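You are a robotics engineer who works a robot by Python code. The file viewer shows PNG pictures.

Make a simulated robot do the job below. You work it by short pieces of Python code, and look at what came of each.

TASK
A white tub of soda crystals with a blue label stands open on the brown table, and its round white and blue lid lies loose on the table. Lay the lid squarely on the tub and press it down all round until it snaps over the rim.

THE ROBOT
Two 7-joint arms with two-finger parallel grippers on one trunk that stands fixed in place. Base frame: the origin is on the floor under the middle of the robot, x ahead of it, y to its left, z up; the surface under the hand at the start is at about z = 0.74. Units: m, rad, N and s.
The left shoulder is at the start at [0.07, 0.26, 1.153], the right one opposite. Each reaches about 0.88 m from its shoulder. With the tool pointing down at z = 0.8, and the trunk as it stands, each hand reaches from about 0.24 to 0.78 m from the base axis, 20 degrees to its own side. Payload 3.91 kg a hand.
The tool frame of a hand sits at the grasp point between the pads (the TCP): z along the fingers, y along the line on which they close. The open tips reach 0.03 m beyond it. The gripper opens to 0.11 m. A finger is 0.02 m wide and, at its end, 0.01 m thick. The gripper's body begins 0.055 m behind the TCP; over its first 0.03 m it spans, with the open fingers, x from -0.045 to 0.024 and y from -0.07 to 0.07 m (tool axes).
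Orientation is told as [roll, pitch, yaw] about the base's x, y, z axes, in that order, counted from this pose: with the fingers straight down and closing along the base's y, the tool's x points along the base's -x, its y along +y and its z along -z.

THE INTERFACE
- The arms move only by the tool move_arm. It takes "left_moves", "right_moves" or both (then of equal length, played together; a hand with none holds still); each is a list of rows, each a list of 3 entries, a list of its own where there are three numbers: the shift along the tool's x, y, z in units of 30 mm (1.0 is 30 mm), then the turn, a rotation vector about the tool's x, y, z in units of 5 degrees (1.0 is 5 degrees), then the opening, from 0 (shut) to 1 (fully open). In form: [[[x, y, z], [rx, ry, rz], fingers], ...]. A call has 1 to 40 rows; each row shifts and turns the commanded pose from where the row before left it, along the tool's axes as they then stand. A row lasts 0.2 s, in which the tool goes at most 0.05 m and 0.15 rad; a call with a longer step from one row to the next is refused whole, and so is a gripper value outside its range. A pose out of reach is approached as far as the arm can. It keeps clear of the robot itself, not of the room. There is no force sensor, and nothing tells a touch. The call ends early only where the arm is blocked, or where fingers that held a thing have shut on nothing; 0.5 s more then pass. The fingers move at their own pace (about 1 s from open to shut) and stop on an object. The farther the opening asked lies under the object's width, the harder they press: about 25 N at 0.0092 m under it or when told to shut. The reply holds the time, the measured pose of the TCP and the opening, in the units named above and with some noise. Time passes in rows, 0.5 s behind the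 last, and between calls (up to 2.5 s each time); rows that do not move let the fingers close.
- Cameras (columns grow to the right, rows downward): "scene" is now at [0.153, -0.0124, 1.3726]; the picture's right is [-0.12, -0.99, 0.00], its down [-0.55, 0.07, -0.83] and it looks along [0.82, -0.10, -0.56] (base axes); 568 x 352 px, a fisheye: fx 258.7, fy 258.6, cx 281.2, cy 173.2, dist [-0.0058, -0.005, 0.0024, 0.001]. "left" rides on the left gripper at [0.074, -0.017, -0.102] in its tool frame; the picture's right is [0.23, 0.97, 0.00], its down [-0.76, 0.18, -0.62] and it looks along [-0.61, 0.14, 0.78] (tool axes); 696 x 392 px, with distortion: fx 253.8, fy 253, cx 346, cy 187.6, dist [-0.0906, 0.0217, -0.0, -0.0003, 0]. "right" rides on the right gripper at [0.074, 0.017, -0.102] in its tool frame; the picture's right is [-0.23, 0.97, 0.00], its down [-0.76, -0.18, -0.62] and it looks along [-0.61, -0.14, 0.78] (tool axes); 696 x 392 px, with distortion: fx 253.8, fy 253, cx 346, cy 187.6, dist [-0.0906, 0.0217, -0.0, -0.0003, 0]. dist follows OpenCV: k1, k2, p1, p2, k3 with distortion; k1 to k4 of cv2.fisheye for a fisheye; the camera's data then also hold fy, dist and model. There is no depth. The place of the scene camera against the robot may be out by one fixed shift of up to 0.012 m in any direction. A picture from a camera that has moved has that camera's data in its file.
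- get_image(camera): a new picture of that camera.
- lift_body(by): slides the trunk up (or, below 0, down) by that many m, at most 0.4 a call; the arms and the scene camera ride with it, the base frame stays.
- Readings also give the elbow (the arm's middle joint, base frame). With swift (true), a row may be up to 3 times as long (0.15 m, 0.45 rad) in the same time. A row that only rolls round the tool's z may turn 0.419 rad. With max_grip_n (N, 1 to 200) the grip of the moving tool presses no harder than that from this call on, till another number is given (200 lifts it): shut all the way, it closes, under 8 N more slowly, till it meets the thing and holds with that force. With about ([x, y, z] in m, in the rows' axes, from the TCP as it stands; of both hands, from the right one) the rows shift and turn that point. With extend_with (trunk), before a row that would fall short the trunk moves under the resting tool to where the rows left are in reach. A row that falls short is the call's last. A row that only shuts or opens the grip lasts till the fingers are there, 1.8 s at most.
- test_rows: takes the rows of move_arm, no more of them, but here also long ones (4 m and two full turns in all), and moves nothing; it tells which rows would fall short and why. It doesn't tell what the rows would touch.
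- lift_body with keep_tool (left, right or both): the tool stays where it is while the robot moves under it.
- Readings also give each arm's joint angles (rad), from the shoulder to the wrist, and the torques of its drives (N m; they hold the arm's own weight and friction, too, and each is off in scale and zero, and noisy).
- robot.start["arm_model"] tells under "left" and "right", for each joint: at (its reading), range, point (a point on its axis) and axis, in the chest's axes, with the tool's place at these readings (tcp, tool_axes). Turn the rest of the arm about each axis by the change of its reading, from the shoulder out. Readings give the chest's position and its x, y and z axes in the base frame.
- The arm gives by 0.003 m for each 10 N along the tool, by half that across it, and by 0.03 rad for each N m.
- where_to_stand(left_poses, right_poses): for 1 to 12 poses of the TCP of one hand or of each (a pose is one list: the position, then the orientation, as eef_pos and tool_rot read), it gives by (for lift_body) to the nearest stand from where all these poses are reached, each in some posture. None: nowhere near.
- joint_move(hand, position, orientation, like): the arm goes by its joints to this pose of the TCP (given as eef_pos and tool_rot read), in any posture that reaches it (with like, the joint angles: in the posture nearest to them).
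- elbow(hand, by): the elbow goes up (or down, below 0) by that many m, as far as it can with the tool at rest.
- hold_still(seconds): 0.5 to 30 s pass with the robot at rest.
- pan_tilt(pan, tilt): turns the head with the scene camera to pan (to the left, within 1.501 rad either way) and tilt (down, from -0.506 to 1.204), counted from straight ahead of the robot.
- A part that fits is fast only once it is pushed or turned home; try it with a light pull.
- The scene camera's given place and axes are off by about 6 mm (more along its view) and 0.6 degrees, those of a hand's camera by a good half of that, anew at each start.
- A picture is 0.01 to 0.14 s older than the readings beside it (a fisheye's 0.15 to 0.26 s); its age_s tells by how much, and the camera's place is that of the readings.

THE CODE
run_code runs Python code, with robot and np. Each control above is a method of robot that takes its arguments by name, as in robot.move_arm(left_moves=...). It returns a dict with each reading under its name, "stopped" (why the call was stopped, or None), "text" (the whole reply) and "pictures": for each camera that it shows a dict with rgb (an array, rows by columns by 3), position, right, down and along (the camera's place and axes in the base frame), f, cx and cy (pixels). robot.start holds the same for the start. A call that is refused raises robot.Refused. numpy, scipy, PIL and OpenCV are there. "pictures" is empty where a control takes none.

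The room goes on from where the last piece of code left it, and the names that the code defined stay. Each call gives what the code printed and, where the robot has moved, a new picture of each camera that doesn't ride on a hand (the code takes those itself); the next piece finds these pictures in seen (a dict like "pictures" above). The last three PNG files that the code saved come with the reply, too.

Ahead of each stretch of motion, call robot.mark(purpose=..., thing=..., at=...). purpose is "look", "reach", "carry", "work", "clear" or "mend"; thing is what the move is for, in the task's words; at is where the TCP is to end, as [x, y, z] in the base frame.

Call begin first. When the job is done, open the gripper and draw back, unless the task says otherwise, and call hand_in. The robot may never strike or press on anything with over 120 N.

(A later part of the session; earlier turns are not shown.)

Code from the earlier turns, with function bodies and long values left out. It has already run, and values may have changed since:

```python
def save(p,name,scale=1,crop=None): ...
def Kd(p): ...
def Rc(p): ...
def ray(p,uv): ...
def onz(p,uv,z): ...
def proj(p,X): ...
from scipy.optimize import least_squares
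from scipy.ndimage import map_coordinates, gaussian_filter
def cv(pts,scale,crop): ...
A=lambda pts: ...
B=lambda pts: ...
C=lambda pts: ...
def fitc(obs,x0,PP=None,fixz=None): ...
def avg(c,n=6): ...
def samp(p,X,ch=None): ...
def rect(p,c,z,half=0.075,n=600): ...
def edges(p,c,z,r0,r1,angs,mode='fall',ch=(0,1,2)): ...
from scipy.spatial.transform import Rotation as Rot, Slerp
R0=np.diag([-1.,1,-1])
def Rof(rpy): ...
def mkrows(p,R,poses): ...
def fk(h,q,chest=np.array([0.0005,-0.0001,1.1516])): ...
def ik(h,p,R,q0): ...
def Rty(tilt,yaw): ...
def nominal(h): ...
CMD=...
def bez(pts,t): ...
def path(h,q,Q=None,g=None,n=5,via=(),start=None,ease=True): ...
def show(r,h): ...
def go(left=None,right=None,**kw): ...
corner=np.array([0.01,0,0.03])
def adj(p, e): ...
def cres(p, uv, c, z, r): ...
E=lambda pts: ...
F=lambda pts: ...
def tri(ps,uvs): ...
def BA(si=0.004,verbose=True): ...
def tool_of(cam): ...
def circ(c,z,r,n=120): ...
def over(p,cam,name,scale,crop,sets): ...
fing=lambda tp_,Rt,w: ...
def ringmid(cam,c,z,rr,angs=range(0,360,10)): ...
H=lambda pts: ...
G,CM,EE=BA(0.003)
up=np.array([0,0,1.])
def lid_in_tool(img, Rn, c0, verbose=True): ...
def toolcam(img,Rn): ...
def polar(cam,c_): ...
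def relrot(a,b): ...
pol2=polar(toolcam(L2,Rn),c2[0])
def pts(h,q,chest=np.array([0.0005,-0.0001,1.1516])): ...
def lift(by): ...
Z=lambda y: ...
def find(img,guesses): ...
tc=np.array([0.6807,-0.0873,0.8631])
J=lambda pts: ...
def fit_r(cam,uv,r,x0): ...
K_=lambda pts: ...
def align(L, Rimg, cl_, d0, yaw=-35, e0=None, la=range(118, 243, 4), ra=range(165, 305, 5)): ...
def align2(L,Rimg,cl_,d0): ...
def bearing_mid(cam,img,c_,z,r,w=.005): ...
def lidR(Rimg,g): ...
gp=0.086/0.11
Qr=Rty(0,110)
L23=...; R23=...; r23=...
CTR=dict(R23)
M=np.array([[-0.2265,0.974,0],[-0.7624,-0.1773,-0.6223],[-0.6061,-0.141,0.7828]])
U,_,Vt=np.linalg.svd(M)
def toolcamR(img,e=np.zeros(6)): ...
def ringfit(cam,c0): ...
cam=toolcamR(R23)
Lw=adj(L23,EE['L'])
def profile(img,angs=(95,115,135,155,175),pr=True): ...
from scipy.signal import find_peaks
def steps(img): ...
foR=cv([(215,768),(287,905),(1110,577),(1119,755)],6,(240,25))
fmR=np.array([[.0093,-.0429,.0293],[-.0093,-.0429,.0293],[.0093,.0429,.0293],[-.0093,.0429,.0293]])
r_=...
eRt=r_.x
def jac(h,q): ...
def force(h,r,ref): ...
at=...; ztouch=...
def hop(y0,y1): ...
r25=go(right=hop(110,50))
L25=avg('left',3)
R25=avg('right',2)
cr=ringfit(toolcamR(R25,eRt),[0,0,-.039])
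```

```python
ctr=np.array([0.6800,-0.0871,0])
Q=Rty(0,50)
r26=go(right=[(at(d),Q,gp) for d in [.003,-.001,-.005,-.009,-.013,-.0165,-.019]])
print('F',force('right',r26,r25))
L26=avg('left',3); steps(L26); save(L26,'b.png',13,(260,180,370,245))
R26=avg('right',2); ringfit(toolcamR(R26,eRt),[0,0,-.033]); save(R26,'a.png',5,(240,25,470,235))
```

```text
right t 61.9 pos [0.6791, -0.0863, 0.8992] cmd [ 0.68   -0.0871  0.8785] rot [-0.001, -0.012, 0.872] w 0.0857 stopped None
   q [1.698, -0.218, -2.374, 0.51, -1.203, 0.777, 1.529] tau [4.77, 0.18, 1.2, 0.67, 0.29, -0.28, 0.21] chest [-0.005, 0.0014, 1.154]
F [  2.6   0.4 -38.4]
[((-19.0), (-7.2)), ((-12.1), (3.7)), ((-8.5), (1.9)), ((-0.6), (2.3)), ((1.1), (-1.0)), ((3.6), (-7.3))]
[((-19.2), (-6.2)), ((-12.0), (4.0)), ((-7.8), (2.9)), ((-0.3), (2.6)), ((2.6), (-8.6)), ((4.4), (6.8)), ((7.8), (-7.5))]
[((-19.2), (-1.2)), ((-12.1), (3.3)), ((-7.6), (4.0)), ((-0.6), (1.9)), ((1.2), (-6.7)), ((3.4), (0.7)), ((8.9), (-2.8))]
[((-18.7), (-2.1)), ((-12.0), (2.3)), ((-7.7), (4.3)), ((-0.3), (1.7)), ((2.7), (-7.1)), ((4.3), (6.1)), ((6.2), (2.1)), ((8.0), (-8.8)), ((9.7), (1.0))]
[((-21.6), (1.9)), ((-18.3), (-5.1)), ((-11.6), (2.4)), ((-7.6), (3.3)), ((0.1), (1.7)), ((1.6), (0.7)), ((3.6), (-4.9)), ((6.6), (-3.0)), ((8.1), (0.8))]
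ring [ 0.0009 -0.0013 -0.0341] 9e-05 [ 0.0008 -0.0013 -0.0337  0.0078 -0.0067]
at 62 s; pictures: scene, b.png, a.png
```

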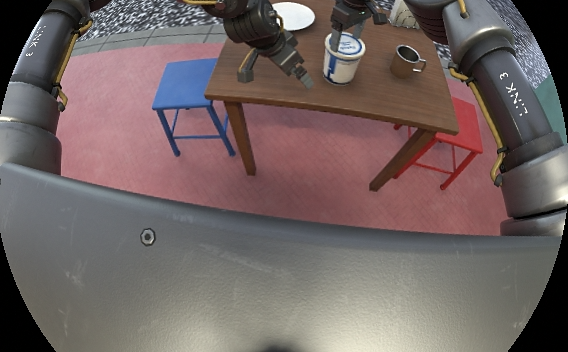

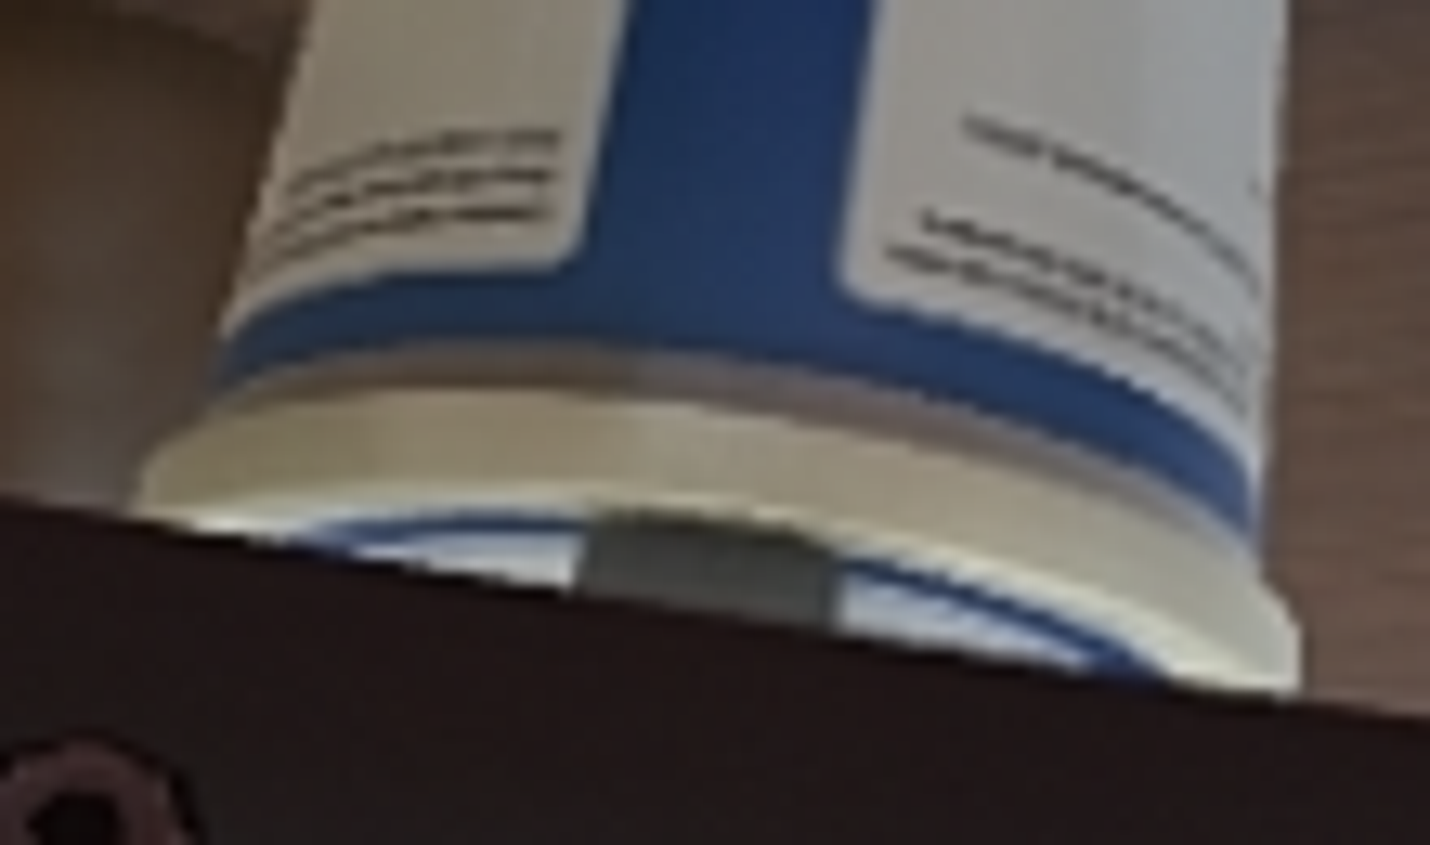

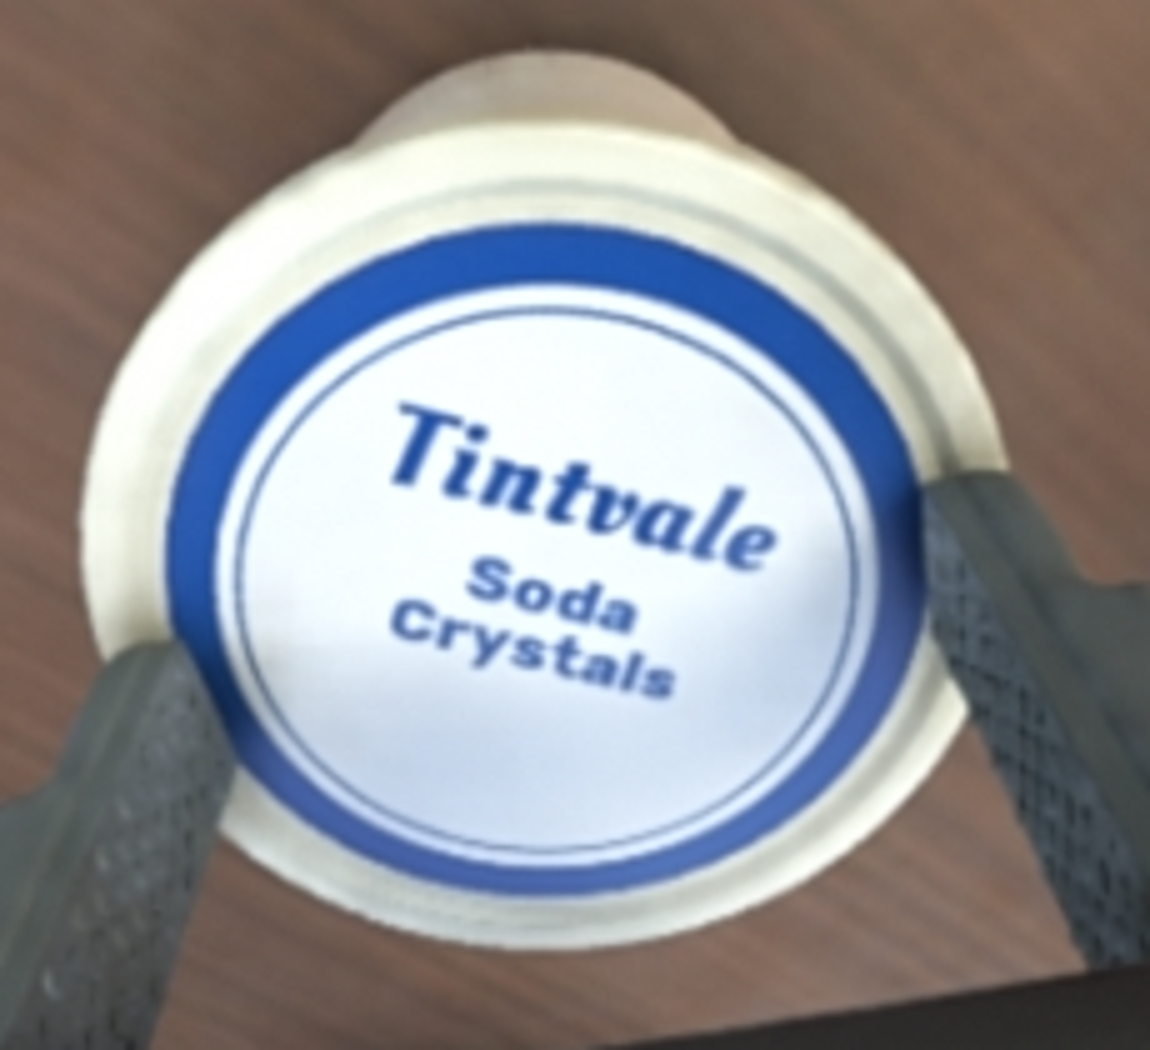

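```python
Q=Rty(0,-10)
ps=[(at(-.015),Rty(0,50),gp)]+hop(50,-10)+[(at(d),Q,gp) for d in [.003,-.001,-.005,-.009,-.013,-.0165,-.019]]
t=robot.test_rows(right_moves=mkrows(*CMD['right'][:2],ps))['text'];print(t)
if t.startswith('every'):
    robot.mark(purpose='work',thing='the lid',at=at(0).round(3).tolist())
    r27=go(right=ps)
    print('F',force('right',r27,r25))
    L27=avg('left',3); steps(L27); save(L27,'b.png',13,(260,180,370,245))
    R27=avg('right',2); cr=ringfit(toolcamR(R27,eRt),[0,0,-.033]); save(R27,'a.png',5,(240,15,470,235))
    print('text angle',20.25+relrot(pol2,polar(toolcamR(R27,eRt),cr)))
```

```text
every row is in reach
right t 65.4 pos [0.6783, -0.0859, 0.8973] cmd [ 0.68   -0.0871  0.8785] rot [0.002, -0.011, -0.173] w 0.0857 stopped None
   q [1.703, -0.216, -2.384, 0.524, -1.19, 0.777, 2.592] tau [5.29, 0.32, 1.22, 0.67, 0.01, -0.17, 0.15] chest [-0.004, 0.0016, 1.1526]
F [  1.5  -0.1 -37. ]
[((-21.6), (1.6)), ((-18.5), (-6.4)), ((-11.6), (3.8)), ((-8.0), (2.0)), ((-0.5), (1.3)), ((1.6), (-3.6)), ((3.3), (-4.3)), ((5.8), (-0.7))]
[((-21.6), (1.2)), ((-18.8), (-6.2)), ((-11.6), (4.2)), ((-7.4), (3.0)), ((-0.0), (2.2)), ((2.9), (-9.3)), ((4.8), (7.4)), ((7.8), (-7.7))]
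[((-18.9), (-1.5)), ((-11.8), (3.4)), ((-7.3), (4.3)), ((0.9), (3.1)), ((2.7), (-11.6)), ((4.3), (9.0)), ((8.7), (-9.9)), ((10.5), (1.3))]
[((-18.2), (-2.2)), ((-11.8), (2.3)), ((-7.3), (4.1)), ((0.5), (2.2)), ((2.8), (-9.6)), ((4.5), (6.9)), ((6.1), (3.1)), ((8.0), (-11.7)), ((9.7), (1.3))]
[((-21.6), (2.1)), ((-18.2), (-5.2)), ((-11.4), (2.6)), ((-7.4), (3.2)), ((0.2), (1.7)), ((3.7), (-7.4)), ((5.5), (1.3)), ((6.7), (-2.9)), ((8.1), (0.8))]
ring [ 0.0014 -0.0018 -0.034 ] 7e-05 [ 0.0013 -0.0018 -0.0337  0.0063 -0.0053]
text angle 32.0
at 65 s; pictures: scene, b.png, a.png
```

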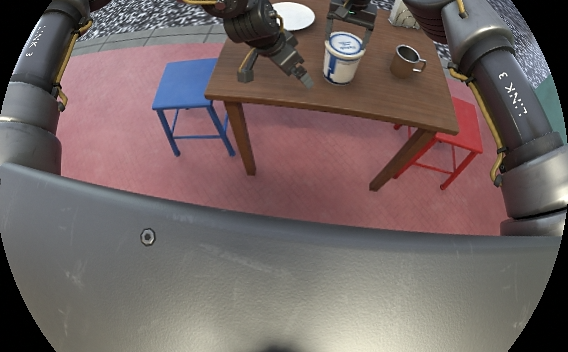

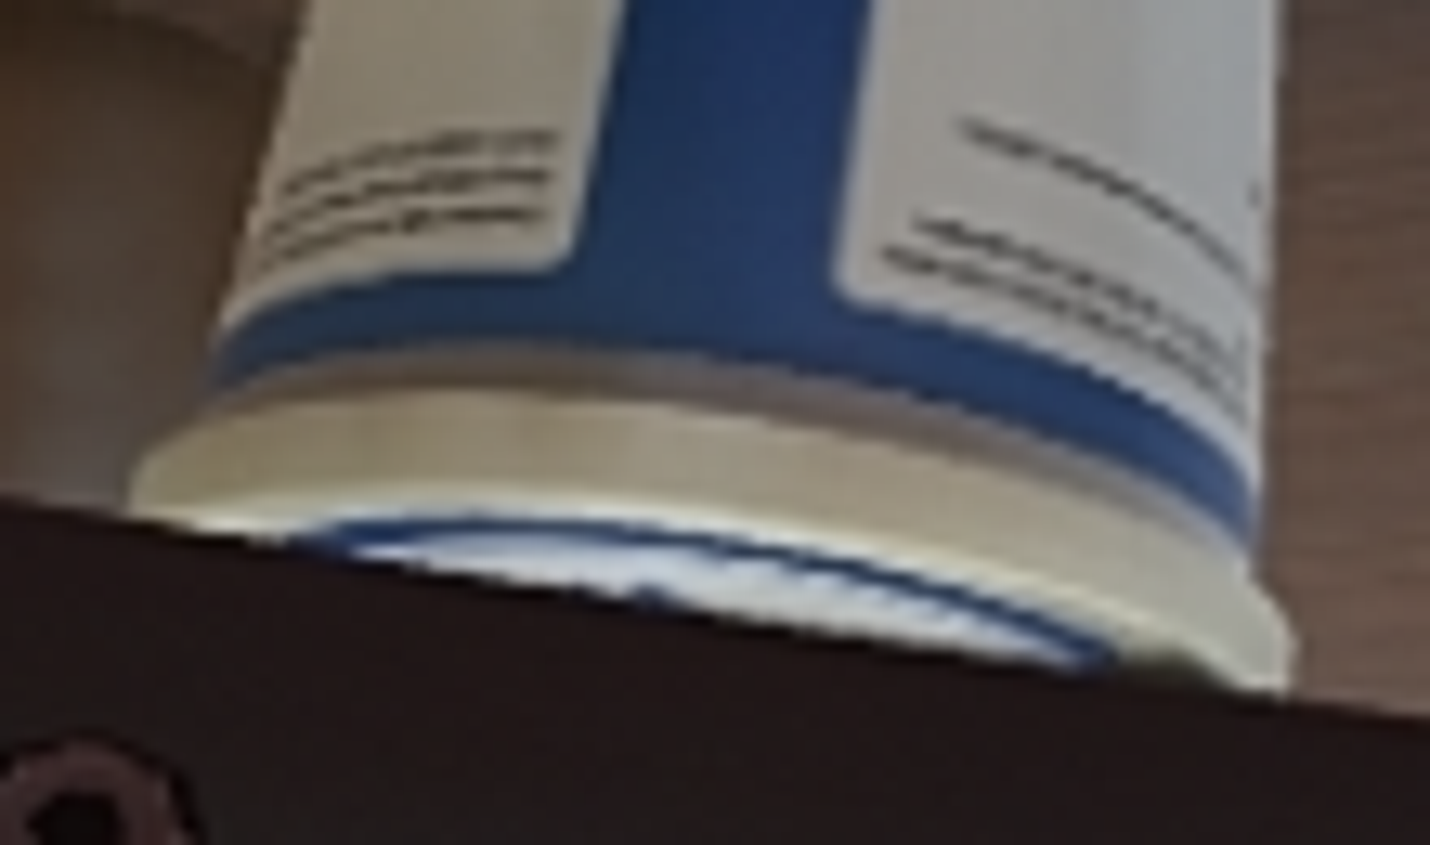

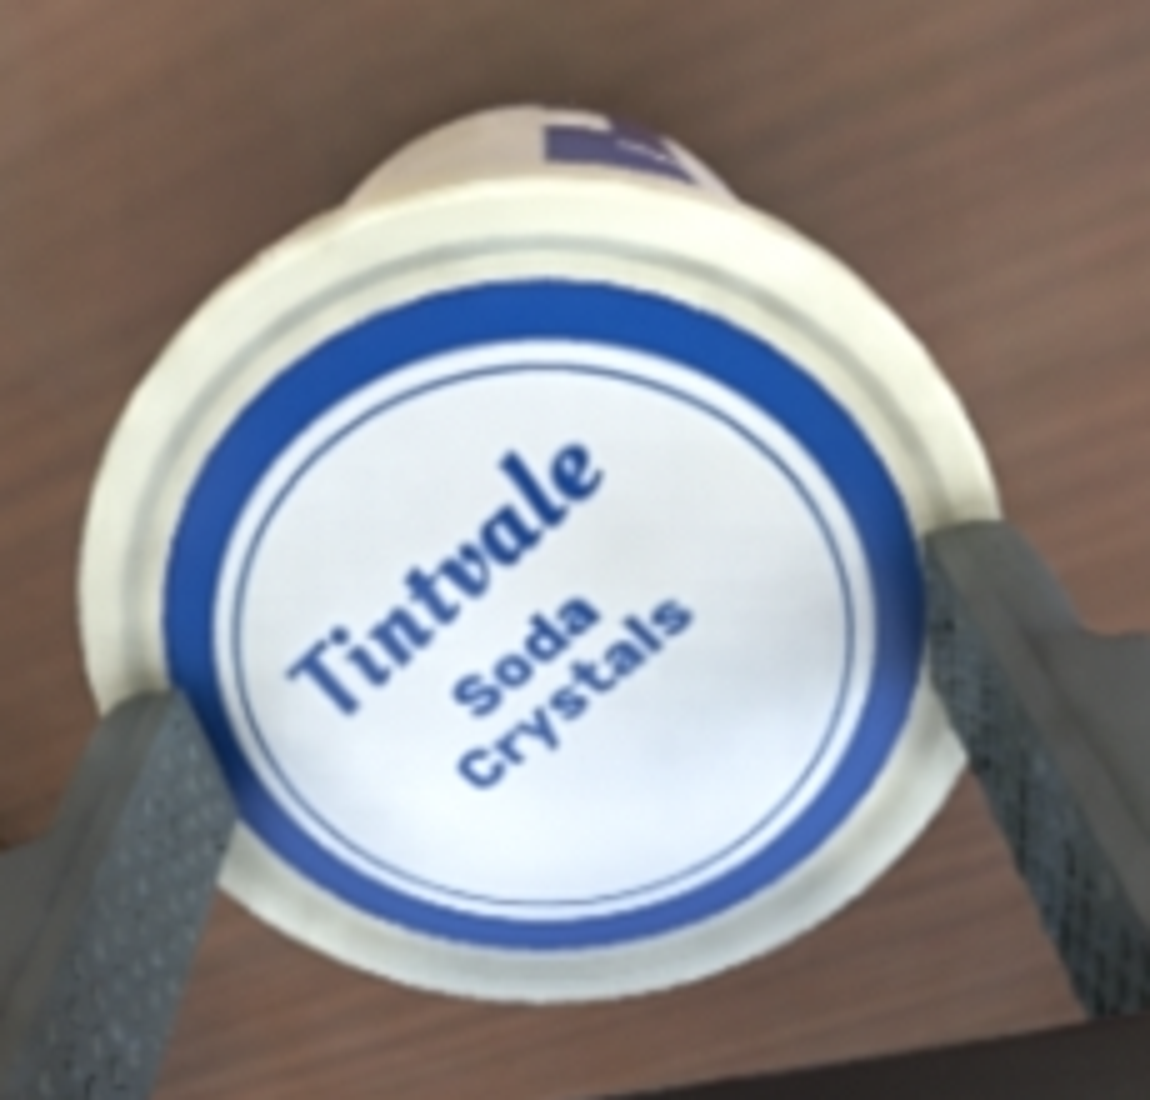

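```python
ctr=np.array([0.6800,-0.0871,0])+Z(-10)@[0.0005,-0.0012,0]
c_old=np.array([0.68,-0.0871,0])
ps=[(np.r_[c_old[:2],ztouch+d],Q,gp) for d in [-.014,-.007,0,.003]]+[(at(.004),Q,1.0),(at(.0037),Q,1.0),(at(.0035),Q,1.0)]
robot.mark(purpose='reach',thing='the lid',at=at(-.008).round(3).tolist())
r28=go(right=ps)
L28=avg('left',3); steps(L28)
R28=avg('right',5); cam=toolcamR(R28,eRt); cr=ringfit(cam,[0,0,-.036])
over(R28,cam,'a.png',6,(230,25,480,225),[(circ(cr,cr[2],G['rr']),(255,0,0)),(fing(np.zeros(3),R0,.11),(255,255,0))])
```

```text
right t 66.9 pos [0.6793, -0.0869, 0.902] cmd [ 0.6803 -0.0884  0.901 ] rot [0.0, 0.002, -0.175] w 0.1101 stopped None
   q [1.716, -0.216, -2.377, 0.531, -1.21, 0.784, 2.583] tau [27.94, 1.08, 2.88, -5.58, 0.1, -0.01, 0.23] chest [0.0013, 0.0002, 1.1529]
[((-20.5), (3.1)), ((-16.8), (-6.6)), ((-9.9), (3.6)), ((-6.3), (1.6)), ((1.8), (1.9)), ((5.0), (-7.1))]
[((-21.1), (3.5)), ((-17.4), (-6.9)), ((-10.3), (4.0)), ((-6.0), (2.5)), ((1.7), (2.6)), ((4.5), (-8.7)), ((6.2), (6.1)), ((8.0), (-6.9))]
[((-17.8), (-2.1)), ((-10.5), (3.7)), ((-6.0), (3.7)), ((2.3), (2.9)), ((4.1), (-12.0)), ((5.7), (9.2)), ((8.8), (-11.2)), ((10.5), (1.5))]
[((-18.0), (-1.4)), ((-10.9), (2.6)), ((-6.2), (4.2)), ((2.0), (2.6)), ((4.1), (-10.8)), ((5.8), (8.4)), ((8.1), (-10.5)), ((9.9), (1.2))]
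[((-21.5), (3.8)), ((-17.7), (-4.8)), ((-10.9), (2.7)), ((-6.7), (3.3)), ((1.0), (1.6)), ((2.7), (1.1)), ((4.5), (-9.3))]
ring [ 0.0003 -0.0008 -0.0368] 6e-05 [ 0.0004 -0.0008 -0.0369 -0.0021 -0.0054]
at 67 s; pictures: scene, a.png
```

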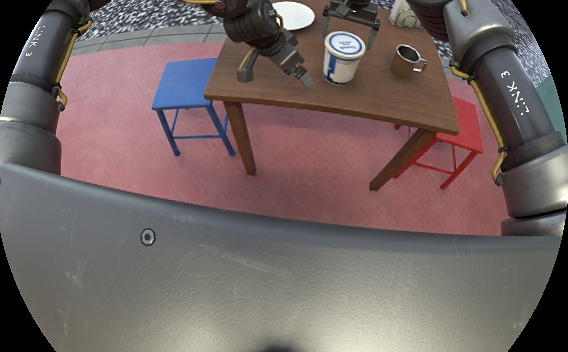

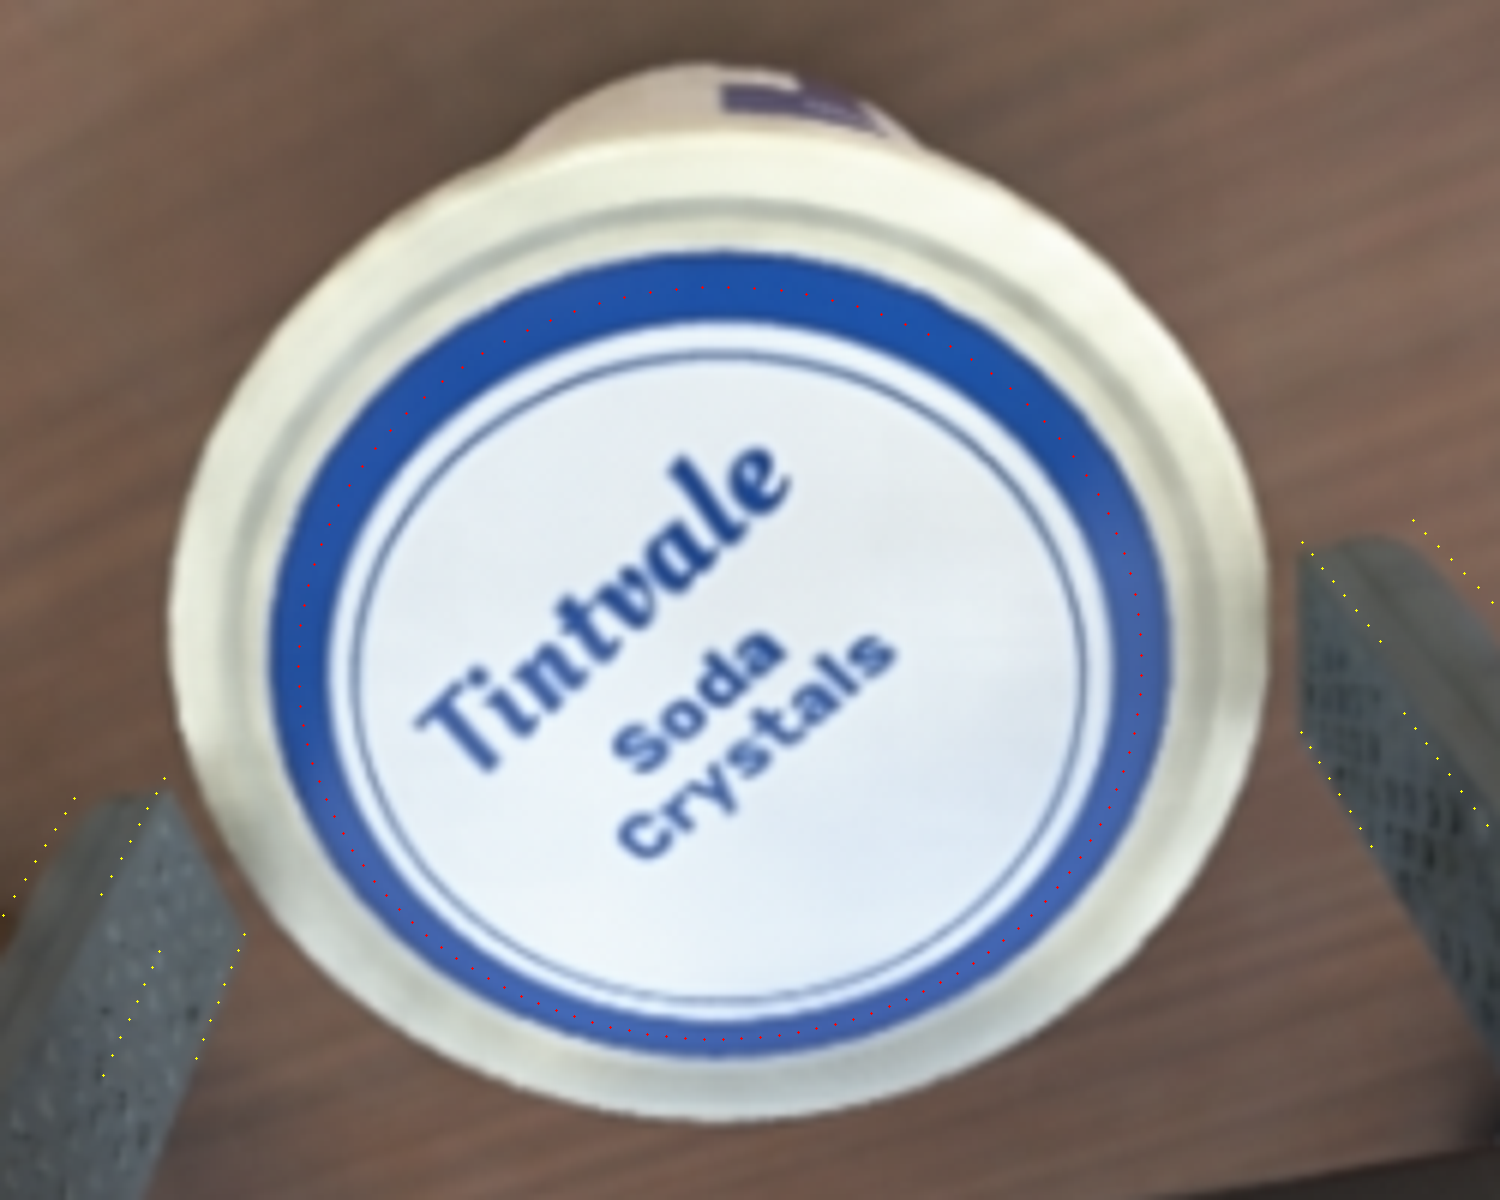

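```python
ctr=ctr+Z(-10)@[0,-0.0007,0]
r29=go(right=[(at(d),Q,1.0) for d in [.003,.002,0,-.0025,-.005,-.0068,-.0075]])
print('F',force('right',r29,r28))
L29=avg('left',3); steps(L29); save(L29,'b.png',8,(250,115,380,245))
R29=avg('right',3); cam=toolcamR(R29,eRt); cr=ringfit(cam,[0,0,-.027]); save(R29,'a.png',5,(230,25,480,235))
```

```text
right t 68.5 pos [0.6788, -0.0866, 0.8979] cmd [ 0.6802 -0.0891  0.89  ] rot [0.019, -0.002, -0.174] w 0.1101 stopped None
   q [1.705, -0.197, -2.335, 0.539, -1.206, 0.747, 2.576] tau [20.45, 0.47, 2.21, -4.11, 0.1, -0.58, 0.2] chest [-0.0008, -0.0004, 1.1524]
F [  2.6   0.7 -13.2]
[((-21.5), (2.9)), ((-17.9), (-7.2)), ((-11.0), (3.6)), ((-7.4), (1.9)), ((0.2), (1.2)), ((1.8), (-1.4)), ((4.5), (-6.0))]
[((-21.5), (2.9)), ((-18.2), (-6.7)), ((-10.9), (3.8)), ((-6.8), (3.0)), ((0.9), (2.6)), ((3.8), (-9.6)), ((5.5), (8.0)), ((7.9), (-7.6))]
[((-18.2), (-1.4)), ((-11.0), (3.4)), ((-6.5), (3.8)), ((1.7), (2.4)), ((3.6), (-11.8)), ((5.2), (9.8)), ((8.8), (-10.9)), ((10.6), (1.4))]
[((-17.7), (-1.8)), ((-10.9), (2.4)), ((-6.4), (4.0)), ((1.9), (2.4)), ((3.9), (-10.8)), ((5.7), (7.6)), ((8.1), (-10.4)), ((9.9), (1.1))]
[((-21.2), (3.3)), ((-17.3), (-4.8)), ((-10.4), (2.5)), ((-6.3), (3.3)), ((1.6), (1.5)), ((2.7), (1.6)), ((4.9), (-9.0))]
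ring [ 0.0007 -0.0002 -0.0322] 0.00019 [ 0.0007 -0.0001 -0.0322  0.0005  0.0217]
at 69 s; pictures: scene, b.png, a.png
```

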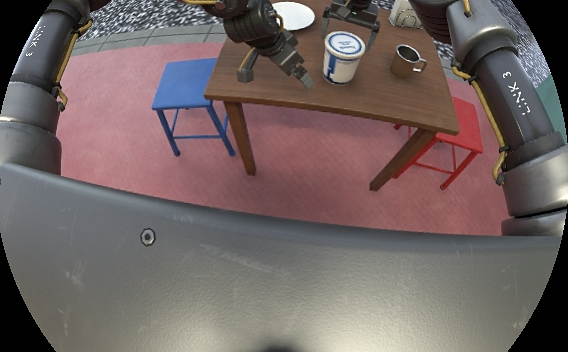

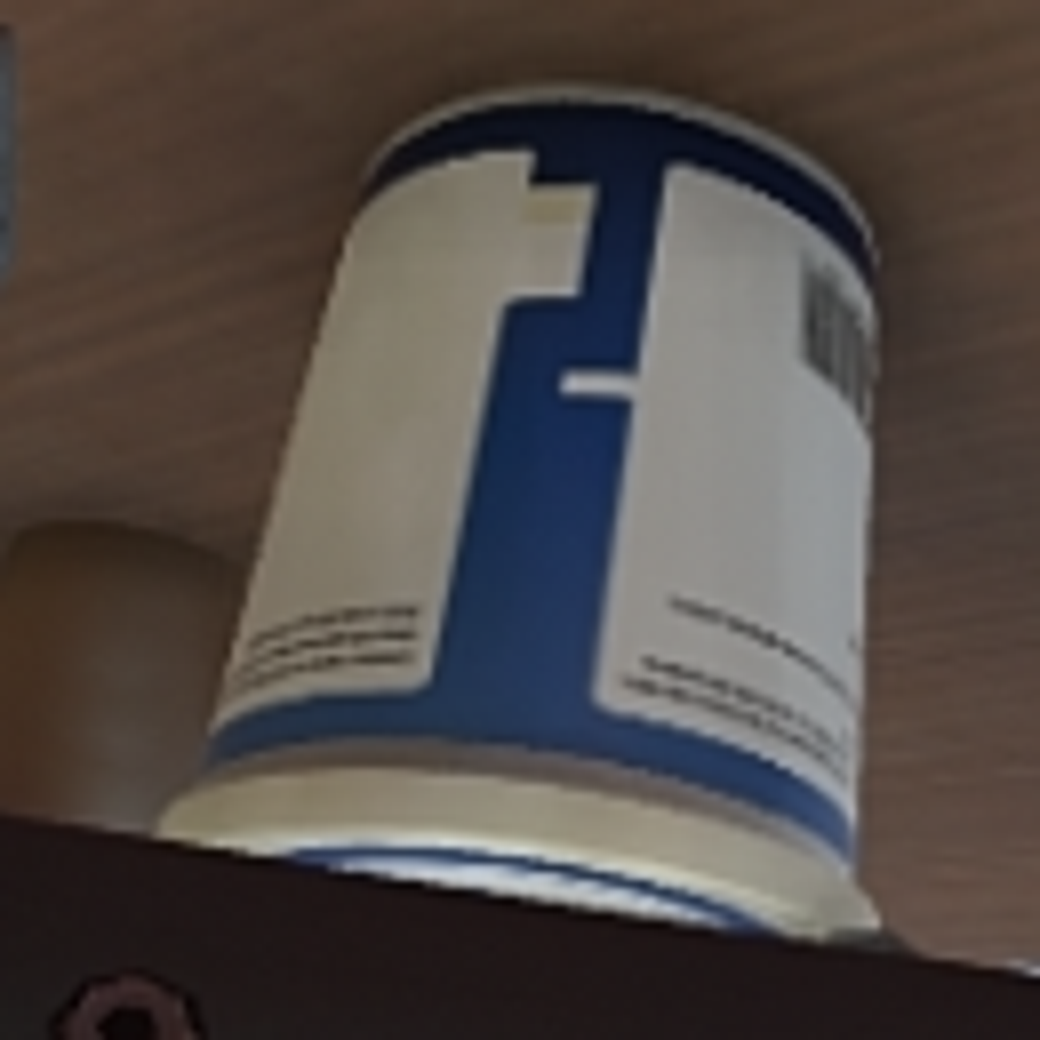

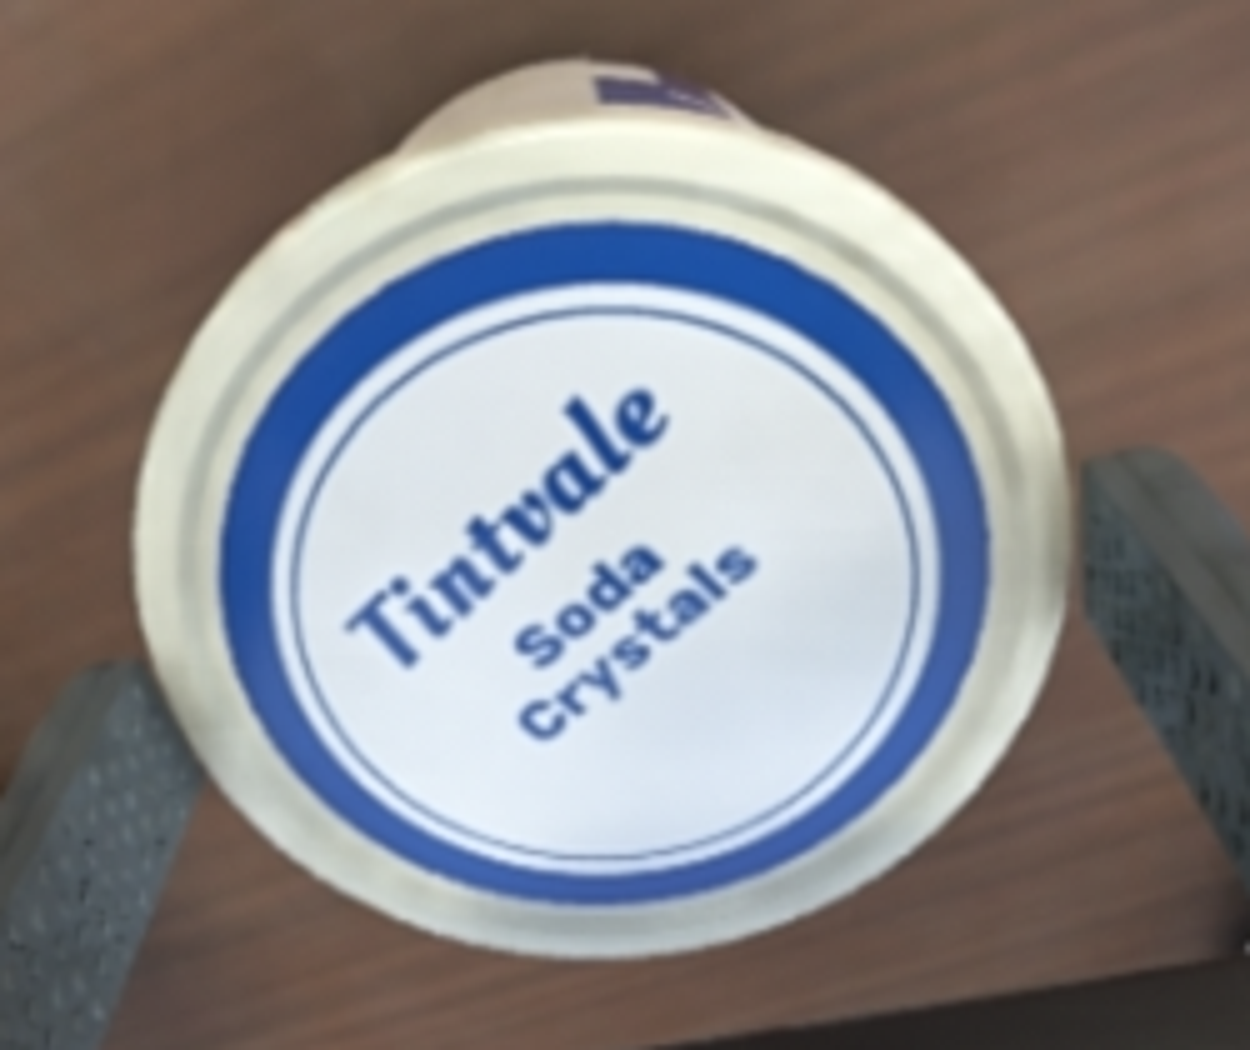

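```python
Qt=Rty(18,-10); fw=Z(-10)[:,0]; lt=Z(-10)[:,1]
lcmd=np.array([0.6806,-0.0890,0.8641])
atc=lambda dz,Q_=Qt: lcmd-0.006*fw+dz*up-Q_@corner
ps=[(at(d),Q,1.0) for d in [-.003,.003]]
ps+=path('right',atc(.0055),Qt,n=5,via=[at(.012)],start=ps[-1])
robot.mark(purpose='reach',thing='the lid',at=atc(-.005).round(3).tolist())
t=robot.test_rows(right_moves=mkrows(*CMD['right'][:2],ps))['text'];print(t)
print([round((q+Q_@corner)[2]-lcmd[2],4) for q,Q_,_ in ps])
r30=go(right=ps)
def toolcamR2(img,Rn_):
    ct=adj(CTR,eRt); cam=dict(ct); cam['rgb']=img['rgb'];cam['f32']=img['f32']
    cam['position']=Rn_@ct['position']; cam['right'],cam['down'],cam['along']=Rc(ct)@Rn_.T; return cam
R18n=Rty(18,0); print(R18n@corner)
R30=avg('right',4); cr=ringfit(toolcamR2(R30,R18n),R18n@corner+[.006,0,-.0055]); save(R30,'a.png',5,(230,25,480,235))
L30=avg('left',3); steps(L30)
```

```text
every row is in reach
[np.float64(0.0004), np.float64(0.0064), np.float64(0.0077), np.float64(0.0096), np.float64(0.0094), np.float64(0.0071), np.float64(0.0055)]
right t 70.2 pos [0.6745, -0.0867, 0.9028] cmd [ 0.6749 -0.088   0.9012] rot [0.004, -0.314, -0.178] w 0.1101 stopped None
   q [1.754, 0.042, -1.983, 1.14, -1.183, 0.031, 2.871] tau [26.51, 0.97, 7.29, -3.54, 0.39, -0.26, 0.23] chest [-0.0002, -0.0006, 1.1535]
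[-0.00024006  0.         -0.03162187]
ring [ 0.0067 -0.0007 -0.0367] 6e-05 [ 0.0068 -0.0007 -0.0368 -0.002   0.0011]
[((-20.7), (3.3)), ((-16.8), (-7.1)), ((-9.9), (3.7)), ((-6.3), (1.8)), ((1.8), (1.9)), ((5.0), (-7.4))]
[((-21.1), (3.5)), ((-17.4), (-7.2)), ((-10.3), (4.1)), ((-6.0), (2.3)), ((2.1), (3.1)), ((4.6), (-9.7)), ((6.2), (6.3)), ((8.0), (-7.5)), ((10.0), (0.7))]
[((-17.8), (-2.0)), ((-10.5), (3.8)), ((-5.9), (3.5)), ((2.4), (3.5)), ((4.2), (-12.2)), ((5.9), (9.9)), ((8.8), (-11.9)), ((10.6), (1.5))]
[((-17.8), (-1.9)), ((-10.5), (2.2)), ((-6.0), (5.2)), ((-4.3), (-0.8)), ((2.2), (3.1)), ((4.2), (-13.2)), ((6.0), (11.1)), ((8.1), (-11.9)), ((9.9), (1.2))]
[((-21.4), (4.8)), ((-17.4), (-6.2)), ((-10.5), (2.6)), ((-8.7), (-0.9)), ((-6.4), (5.0)), ((1.6), (2.5)), ((4.7), (-11.6))]
at 70 s; pictures: scene, a.png
```

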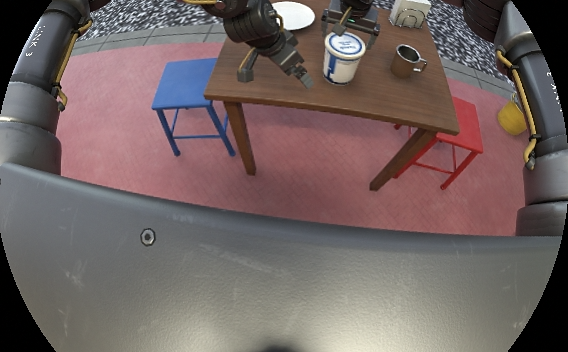

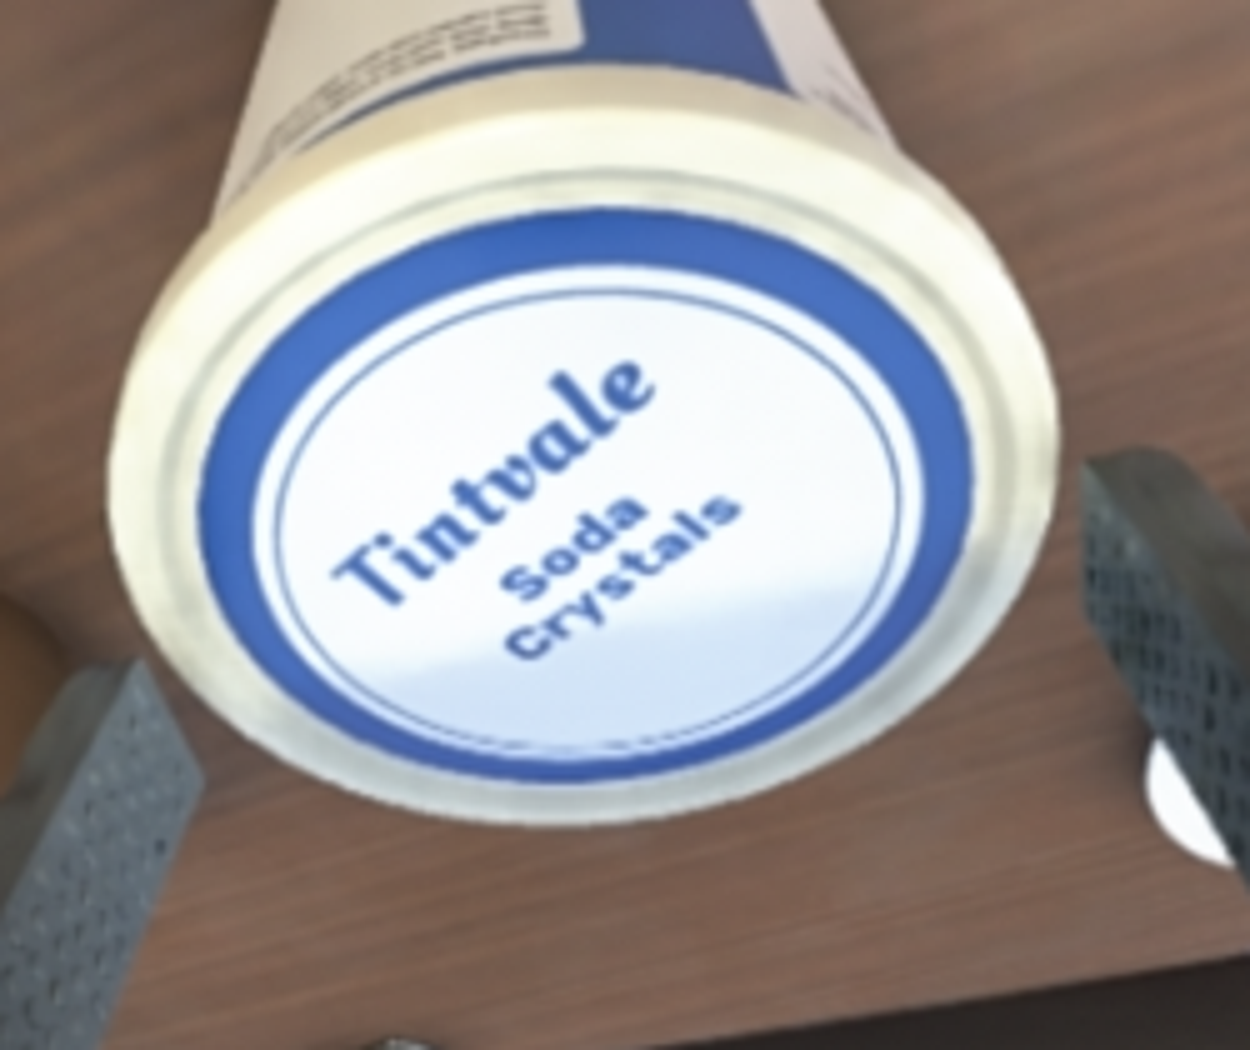

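```python
lcmd=lcmd-0.0003*lt
r31=go(right=[(atc(d),Qt,1.0) for d in [.0045,.0025,0,-.0025,-.004,-.005]])
print('F',force('right',r31,r30))
R31=avg('right',3); cr=ringfit(toolcamR2(R31,R18n),[.0067,-.0004,-.027]); save(R31,'a.png',5,(230,25,480,235))
L31=avg('left',3); steps(L31); save(L31,'b.png',8,(250,115,380,245))
```

```text
right t 71.7 pos [0.6742, -0.0872, 0.8982] cmd [ 0.6749 -0.0883  0.8907] rot [0.025, -0.319, -0.183] w 0.1101 stopped None
   q [1.742, 0.059, -1.974, 1.15, -1.164, 0.016, 2.873] tau [17.31, 0.64, 3.29, -1.02, -0.82, 0.4, -0.08] chest [-0.0014, -0.0003, 1.153]
F [ -3.3  -1.7 -14.1]
ring [ 0.0017  0.0008 -0.0244] 0.00081 [ 0.0053  0.0002 -0.0288 -0.0549  0.0324]
[((-21.5), (3.0)), ((-17.9), (-6.9)), ((-10.8), (3.5)), ((-7.3), (1.8)), ((0.4), (1.6)), ((4.5), (-6.8))]
[((-21.5), (2.9)), ((-18.2), (-6.5)), ((-10.9), (3.8)), ((-6.8), (2.6)), ((1.1), (2.7)), ((3.8), (-9.8)), ((5.6), (8.2)), ((7.8), (-8.1)), ((10.0), (0.7))]
[((-18.3), (-1.3)), ((-11.0), (3.5)), ((-6.5), (3.3)), ((1.8), (3.2)), ((3.6), (-12.0)), ((5.2), (9.9)), ((8.8), (-11.0)), ((10.6), (1.5))]
[((-21.3), (0.7)), ((-17.9), (-2.3)), ((-11.0), (1.9)), ((-6.5), (4.9)), ((1.3), (2.5)), ((3.9), (-10.3)), ((5.5), (7.9)), ((8.1), (-10.1)), ((9.9), (1.2))]
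[((-21.3), (4.2)), ((-17.4), (-5.8)), ((-10.7), (2.3)), ((-8.7), (-1.0)), ((-6.6), (4.9)), ((1.1), (2.0)), ((2.9), (0.8)), ((4.8), (-9.8))]
at 72 s; pictures: scene, a.png, b.png
```

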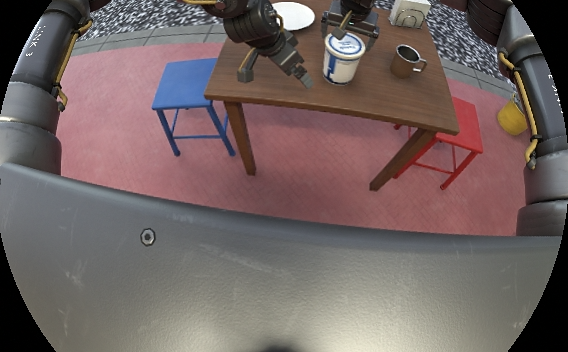

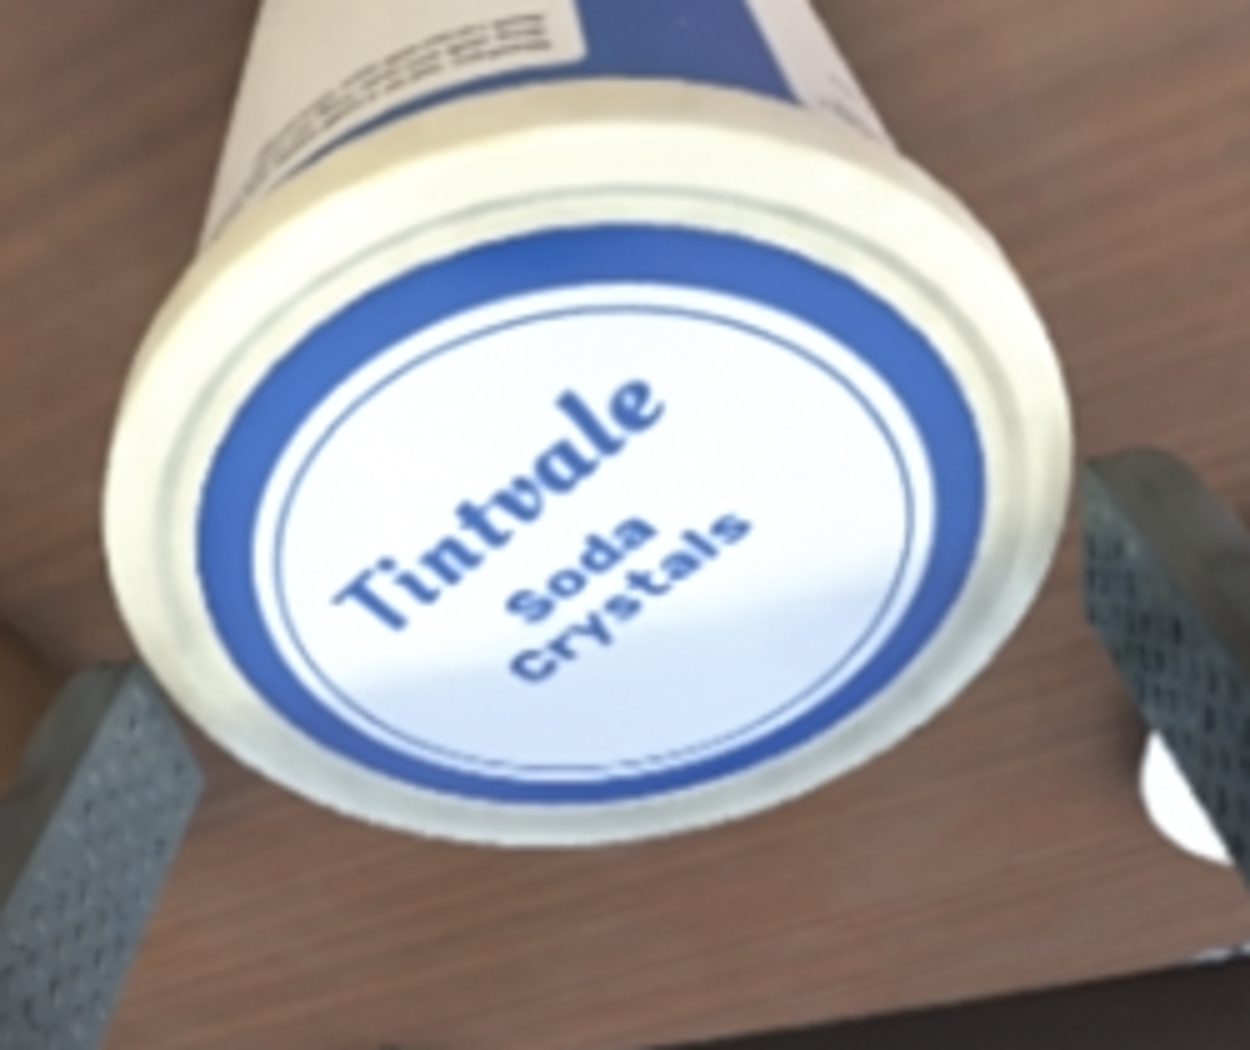

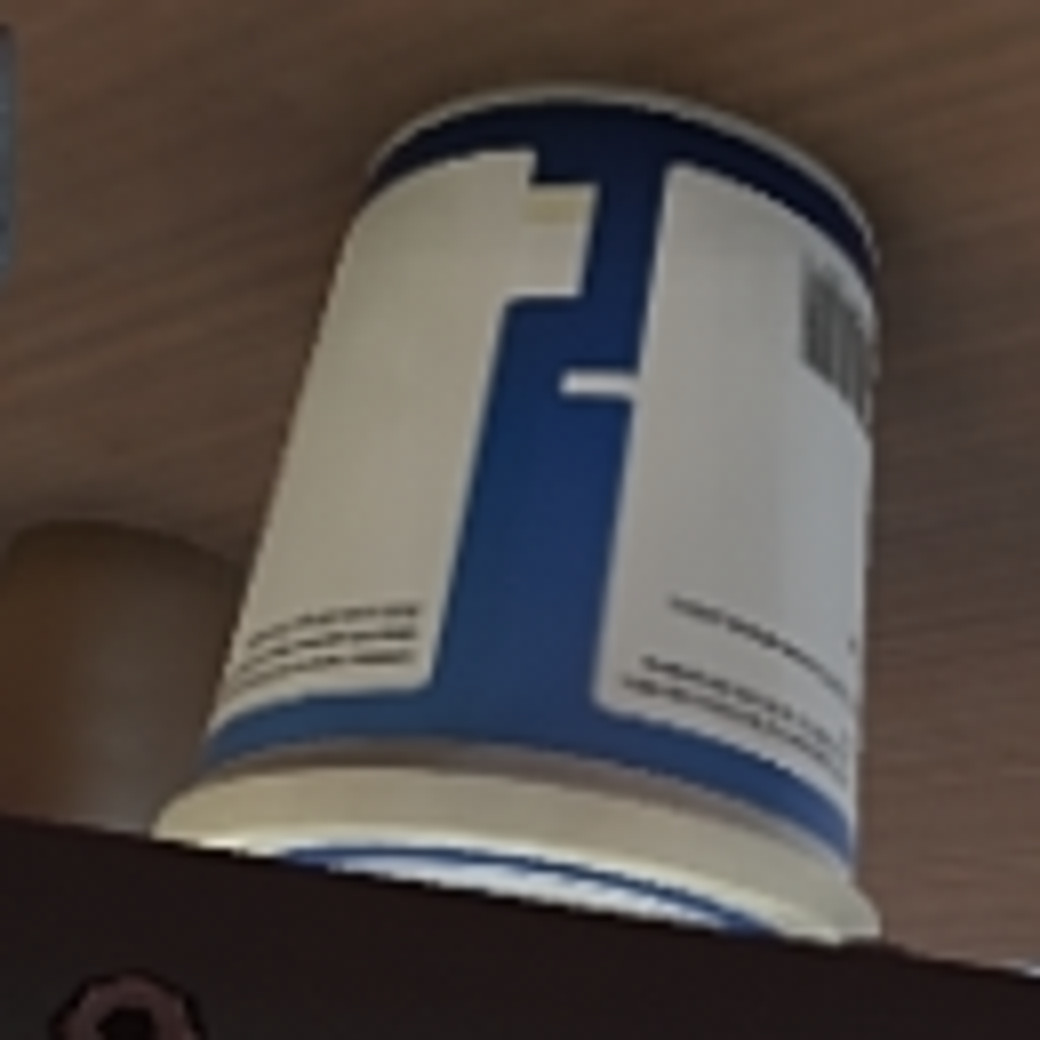

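```python
cr=ringfit(toolcamR2(R31,R18n),[.0075,0,-.0325])
Qro=lambda a: Rot.from_rotvec(fw*a).as_matrix()@Qt
seq=[(-.002,.02,0),(.0012,.045,0),(.0015,.045,.0003),(.0015,.045,.0011),(.0015,.045,.0016),(.0005,.035,.0016),(-.001,.02,.0016),(-.003,.007,.0014),(-.0045,0,.001),(-.005,0,.0009)]
robot.mark(purpose='mend',thing='the lid',at=atc(-.005).round(3).tolist())
r32=go(right=[(atc(d,Qro(a))+y*lt,Qro(a),1.0) for d,a,y in seq])
print('F',force('right',r32,r30))
R32=avg('right',3)
for g in [-.027,-.032]: cr=ringfit(toolcamR2(R32,R18n),[.007,-.0008,g])
save(R32,'a.png',5,(230,25,480,235))
L32=avg('left',3); steps(L32); save(L32,'b.png',8,(250,115,380,245))
```

```text
ring [ 0.0063 -0.     -0.0328] 0.00044 [ 0.0062 -0.     -0.0327  0.0034  0.0271]
right t 73.7 pos [0.6753, -0.0864, 0.898] cmd [ 0.675  -0.0874  0.8907] rot [0.025, -0.319, -0.183] w 0.1101 stopped None
   q [1.738, 0.058, -1.969, 1.143, -1.168, 0.014, 2.868] tau [18.76, 1.34, 3.75, -2.01, -0.52, -0.08, -0.02] chest [-0.0016, -0.0001, 1.153]
F [ -0.6  -1.8 -12.7]
ring [ 0.0027  0.0015 -0.0257] 0.00122 [ 0.0056  0.0007 -0.0292 -0.0519 -0.0061]
ring [ 0.0063  0.0001 -0.0324] 0.00065 [ 0.0062  0.     -0.0321  0.0044  0.0389]
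[((-21.6), (1.8)), ((-18.4), (-6.9)), ((-11.5), (3.6)), ((-7.9), (1.9)), ((-0.0), (2.1)), ((4.0), (-7.5))]
[((-21.6), (2.3)), ((-18.4), (-6.5)), ((-11.3), (3.8)), ((-7.1), (2.9)), ((0.6), (2.5)), ((3.4), (-9.7)), ((5.3), (8.7)), ((7.9), (-8.3)), ((10.0), (0.7))]
[((-18.6), (-1.1)), ((-11.1), (3.8)), ((-6.6), (3.1)), ((1.7), (3.6)), ((3.5), (-12.1)), ((5.2), (10.1)), ((8.7), (-11.1)), ((10.6), (1.5))]
[((-21.2), (1.5)), ((-17.3), (-2.7)), ((-10.5), (1.8)), ((-6.2), (4.4)), ((2.1), (3.5)), ((4.0), (-12.1)), ((6.2), (9.5)), ((8.1), (-11.6)), ((9.9), (1.2))]
[((-20.6), (3.8)), ((-17.0), (-5.6)), ((-10.1), (2.3)), ((-8.3), (-0.9)), ((-5.9), (5.2)), ((1.9), (2.4)), ((5.3), (-12.2))]
at 74 s; pictures: scene, a.png, b.png
```

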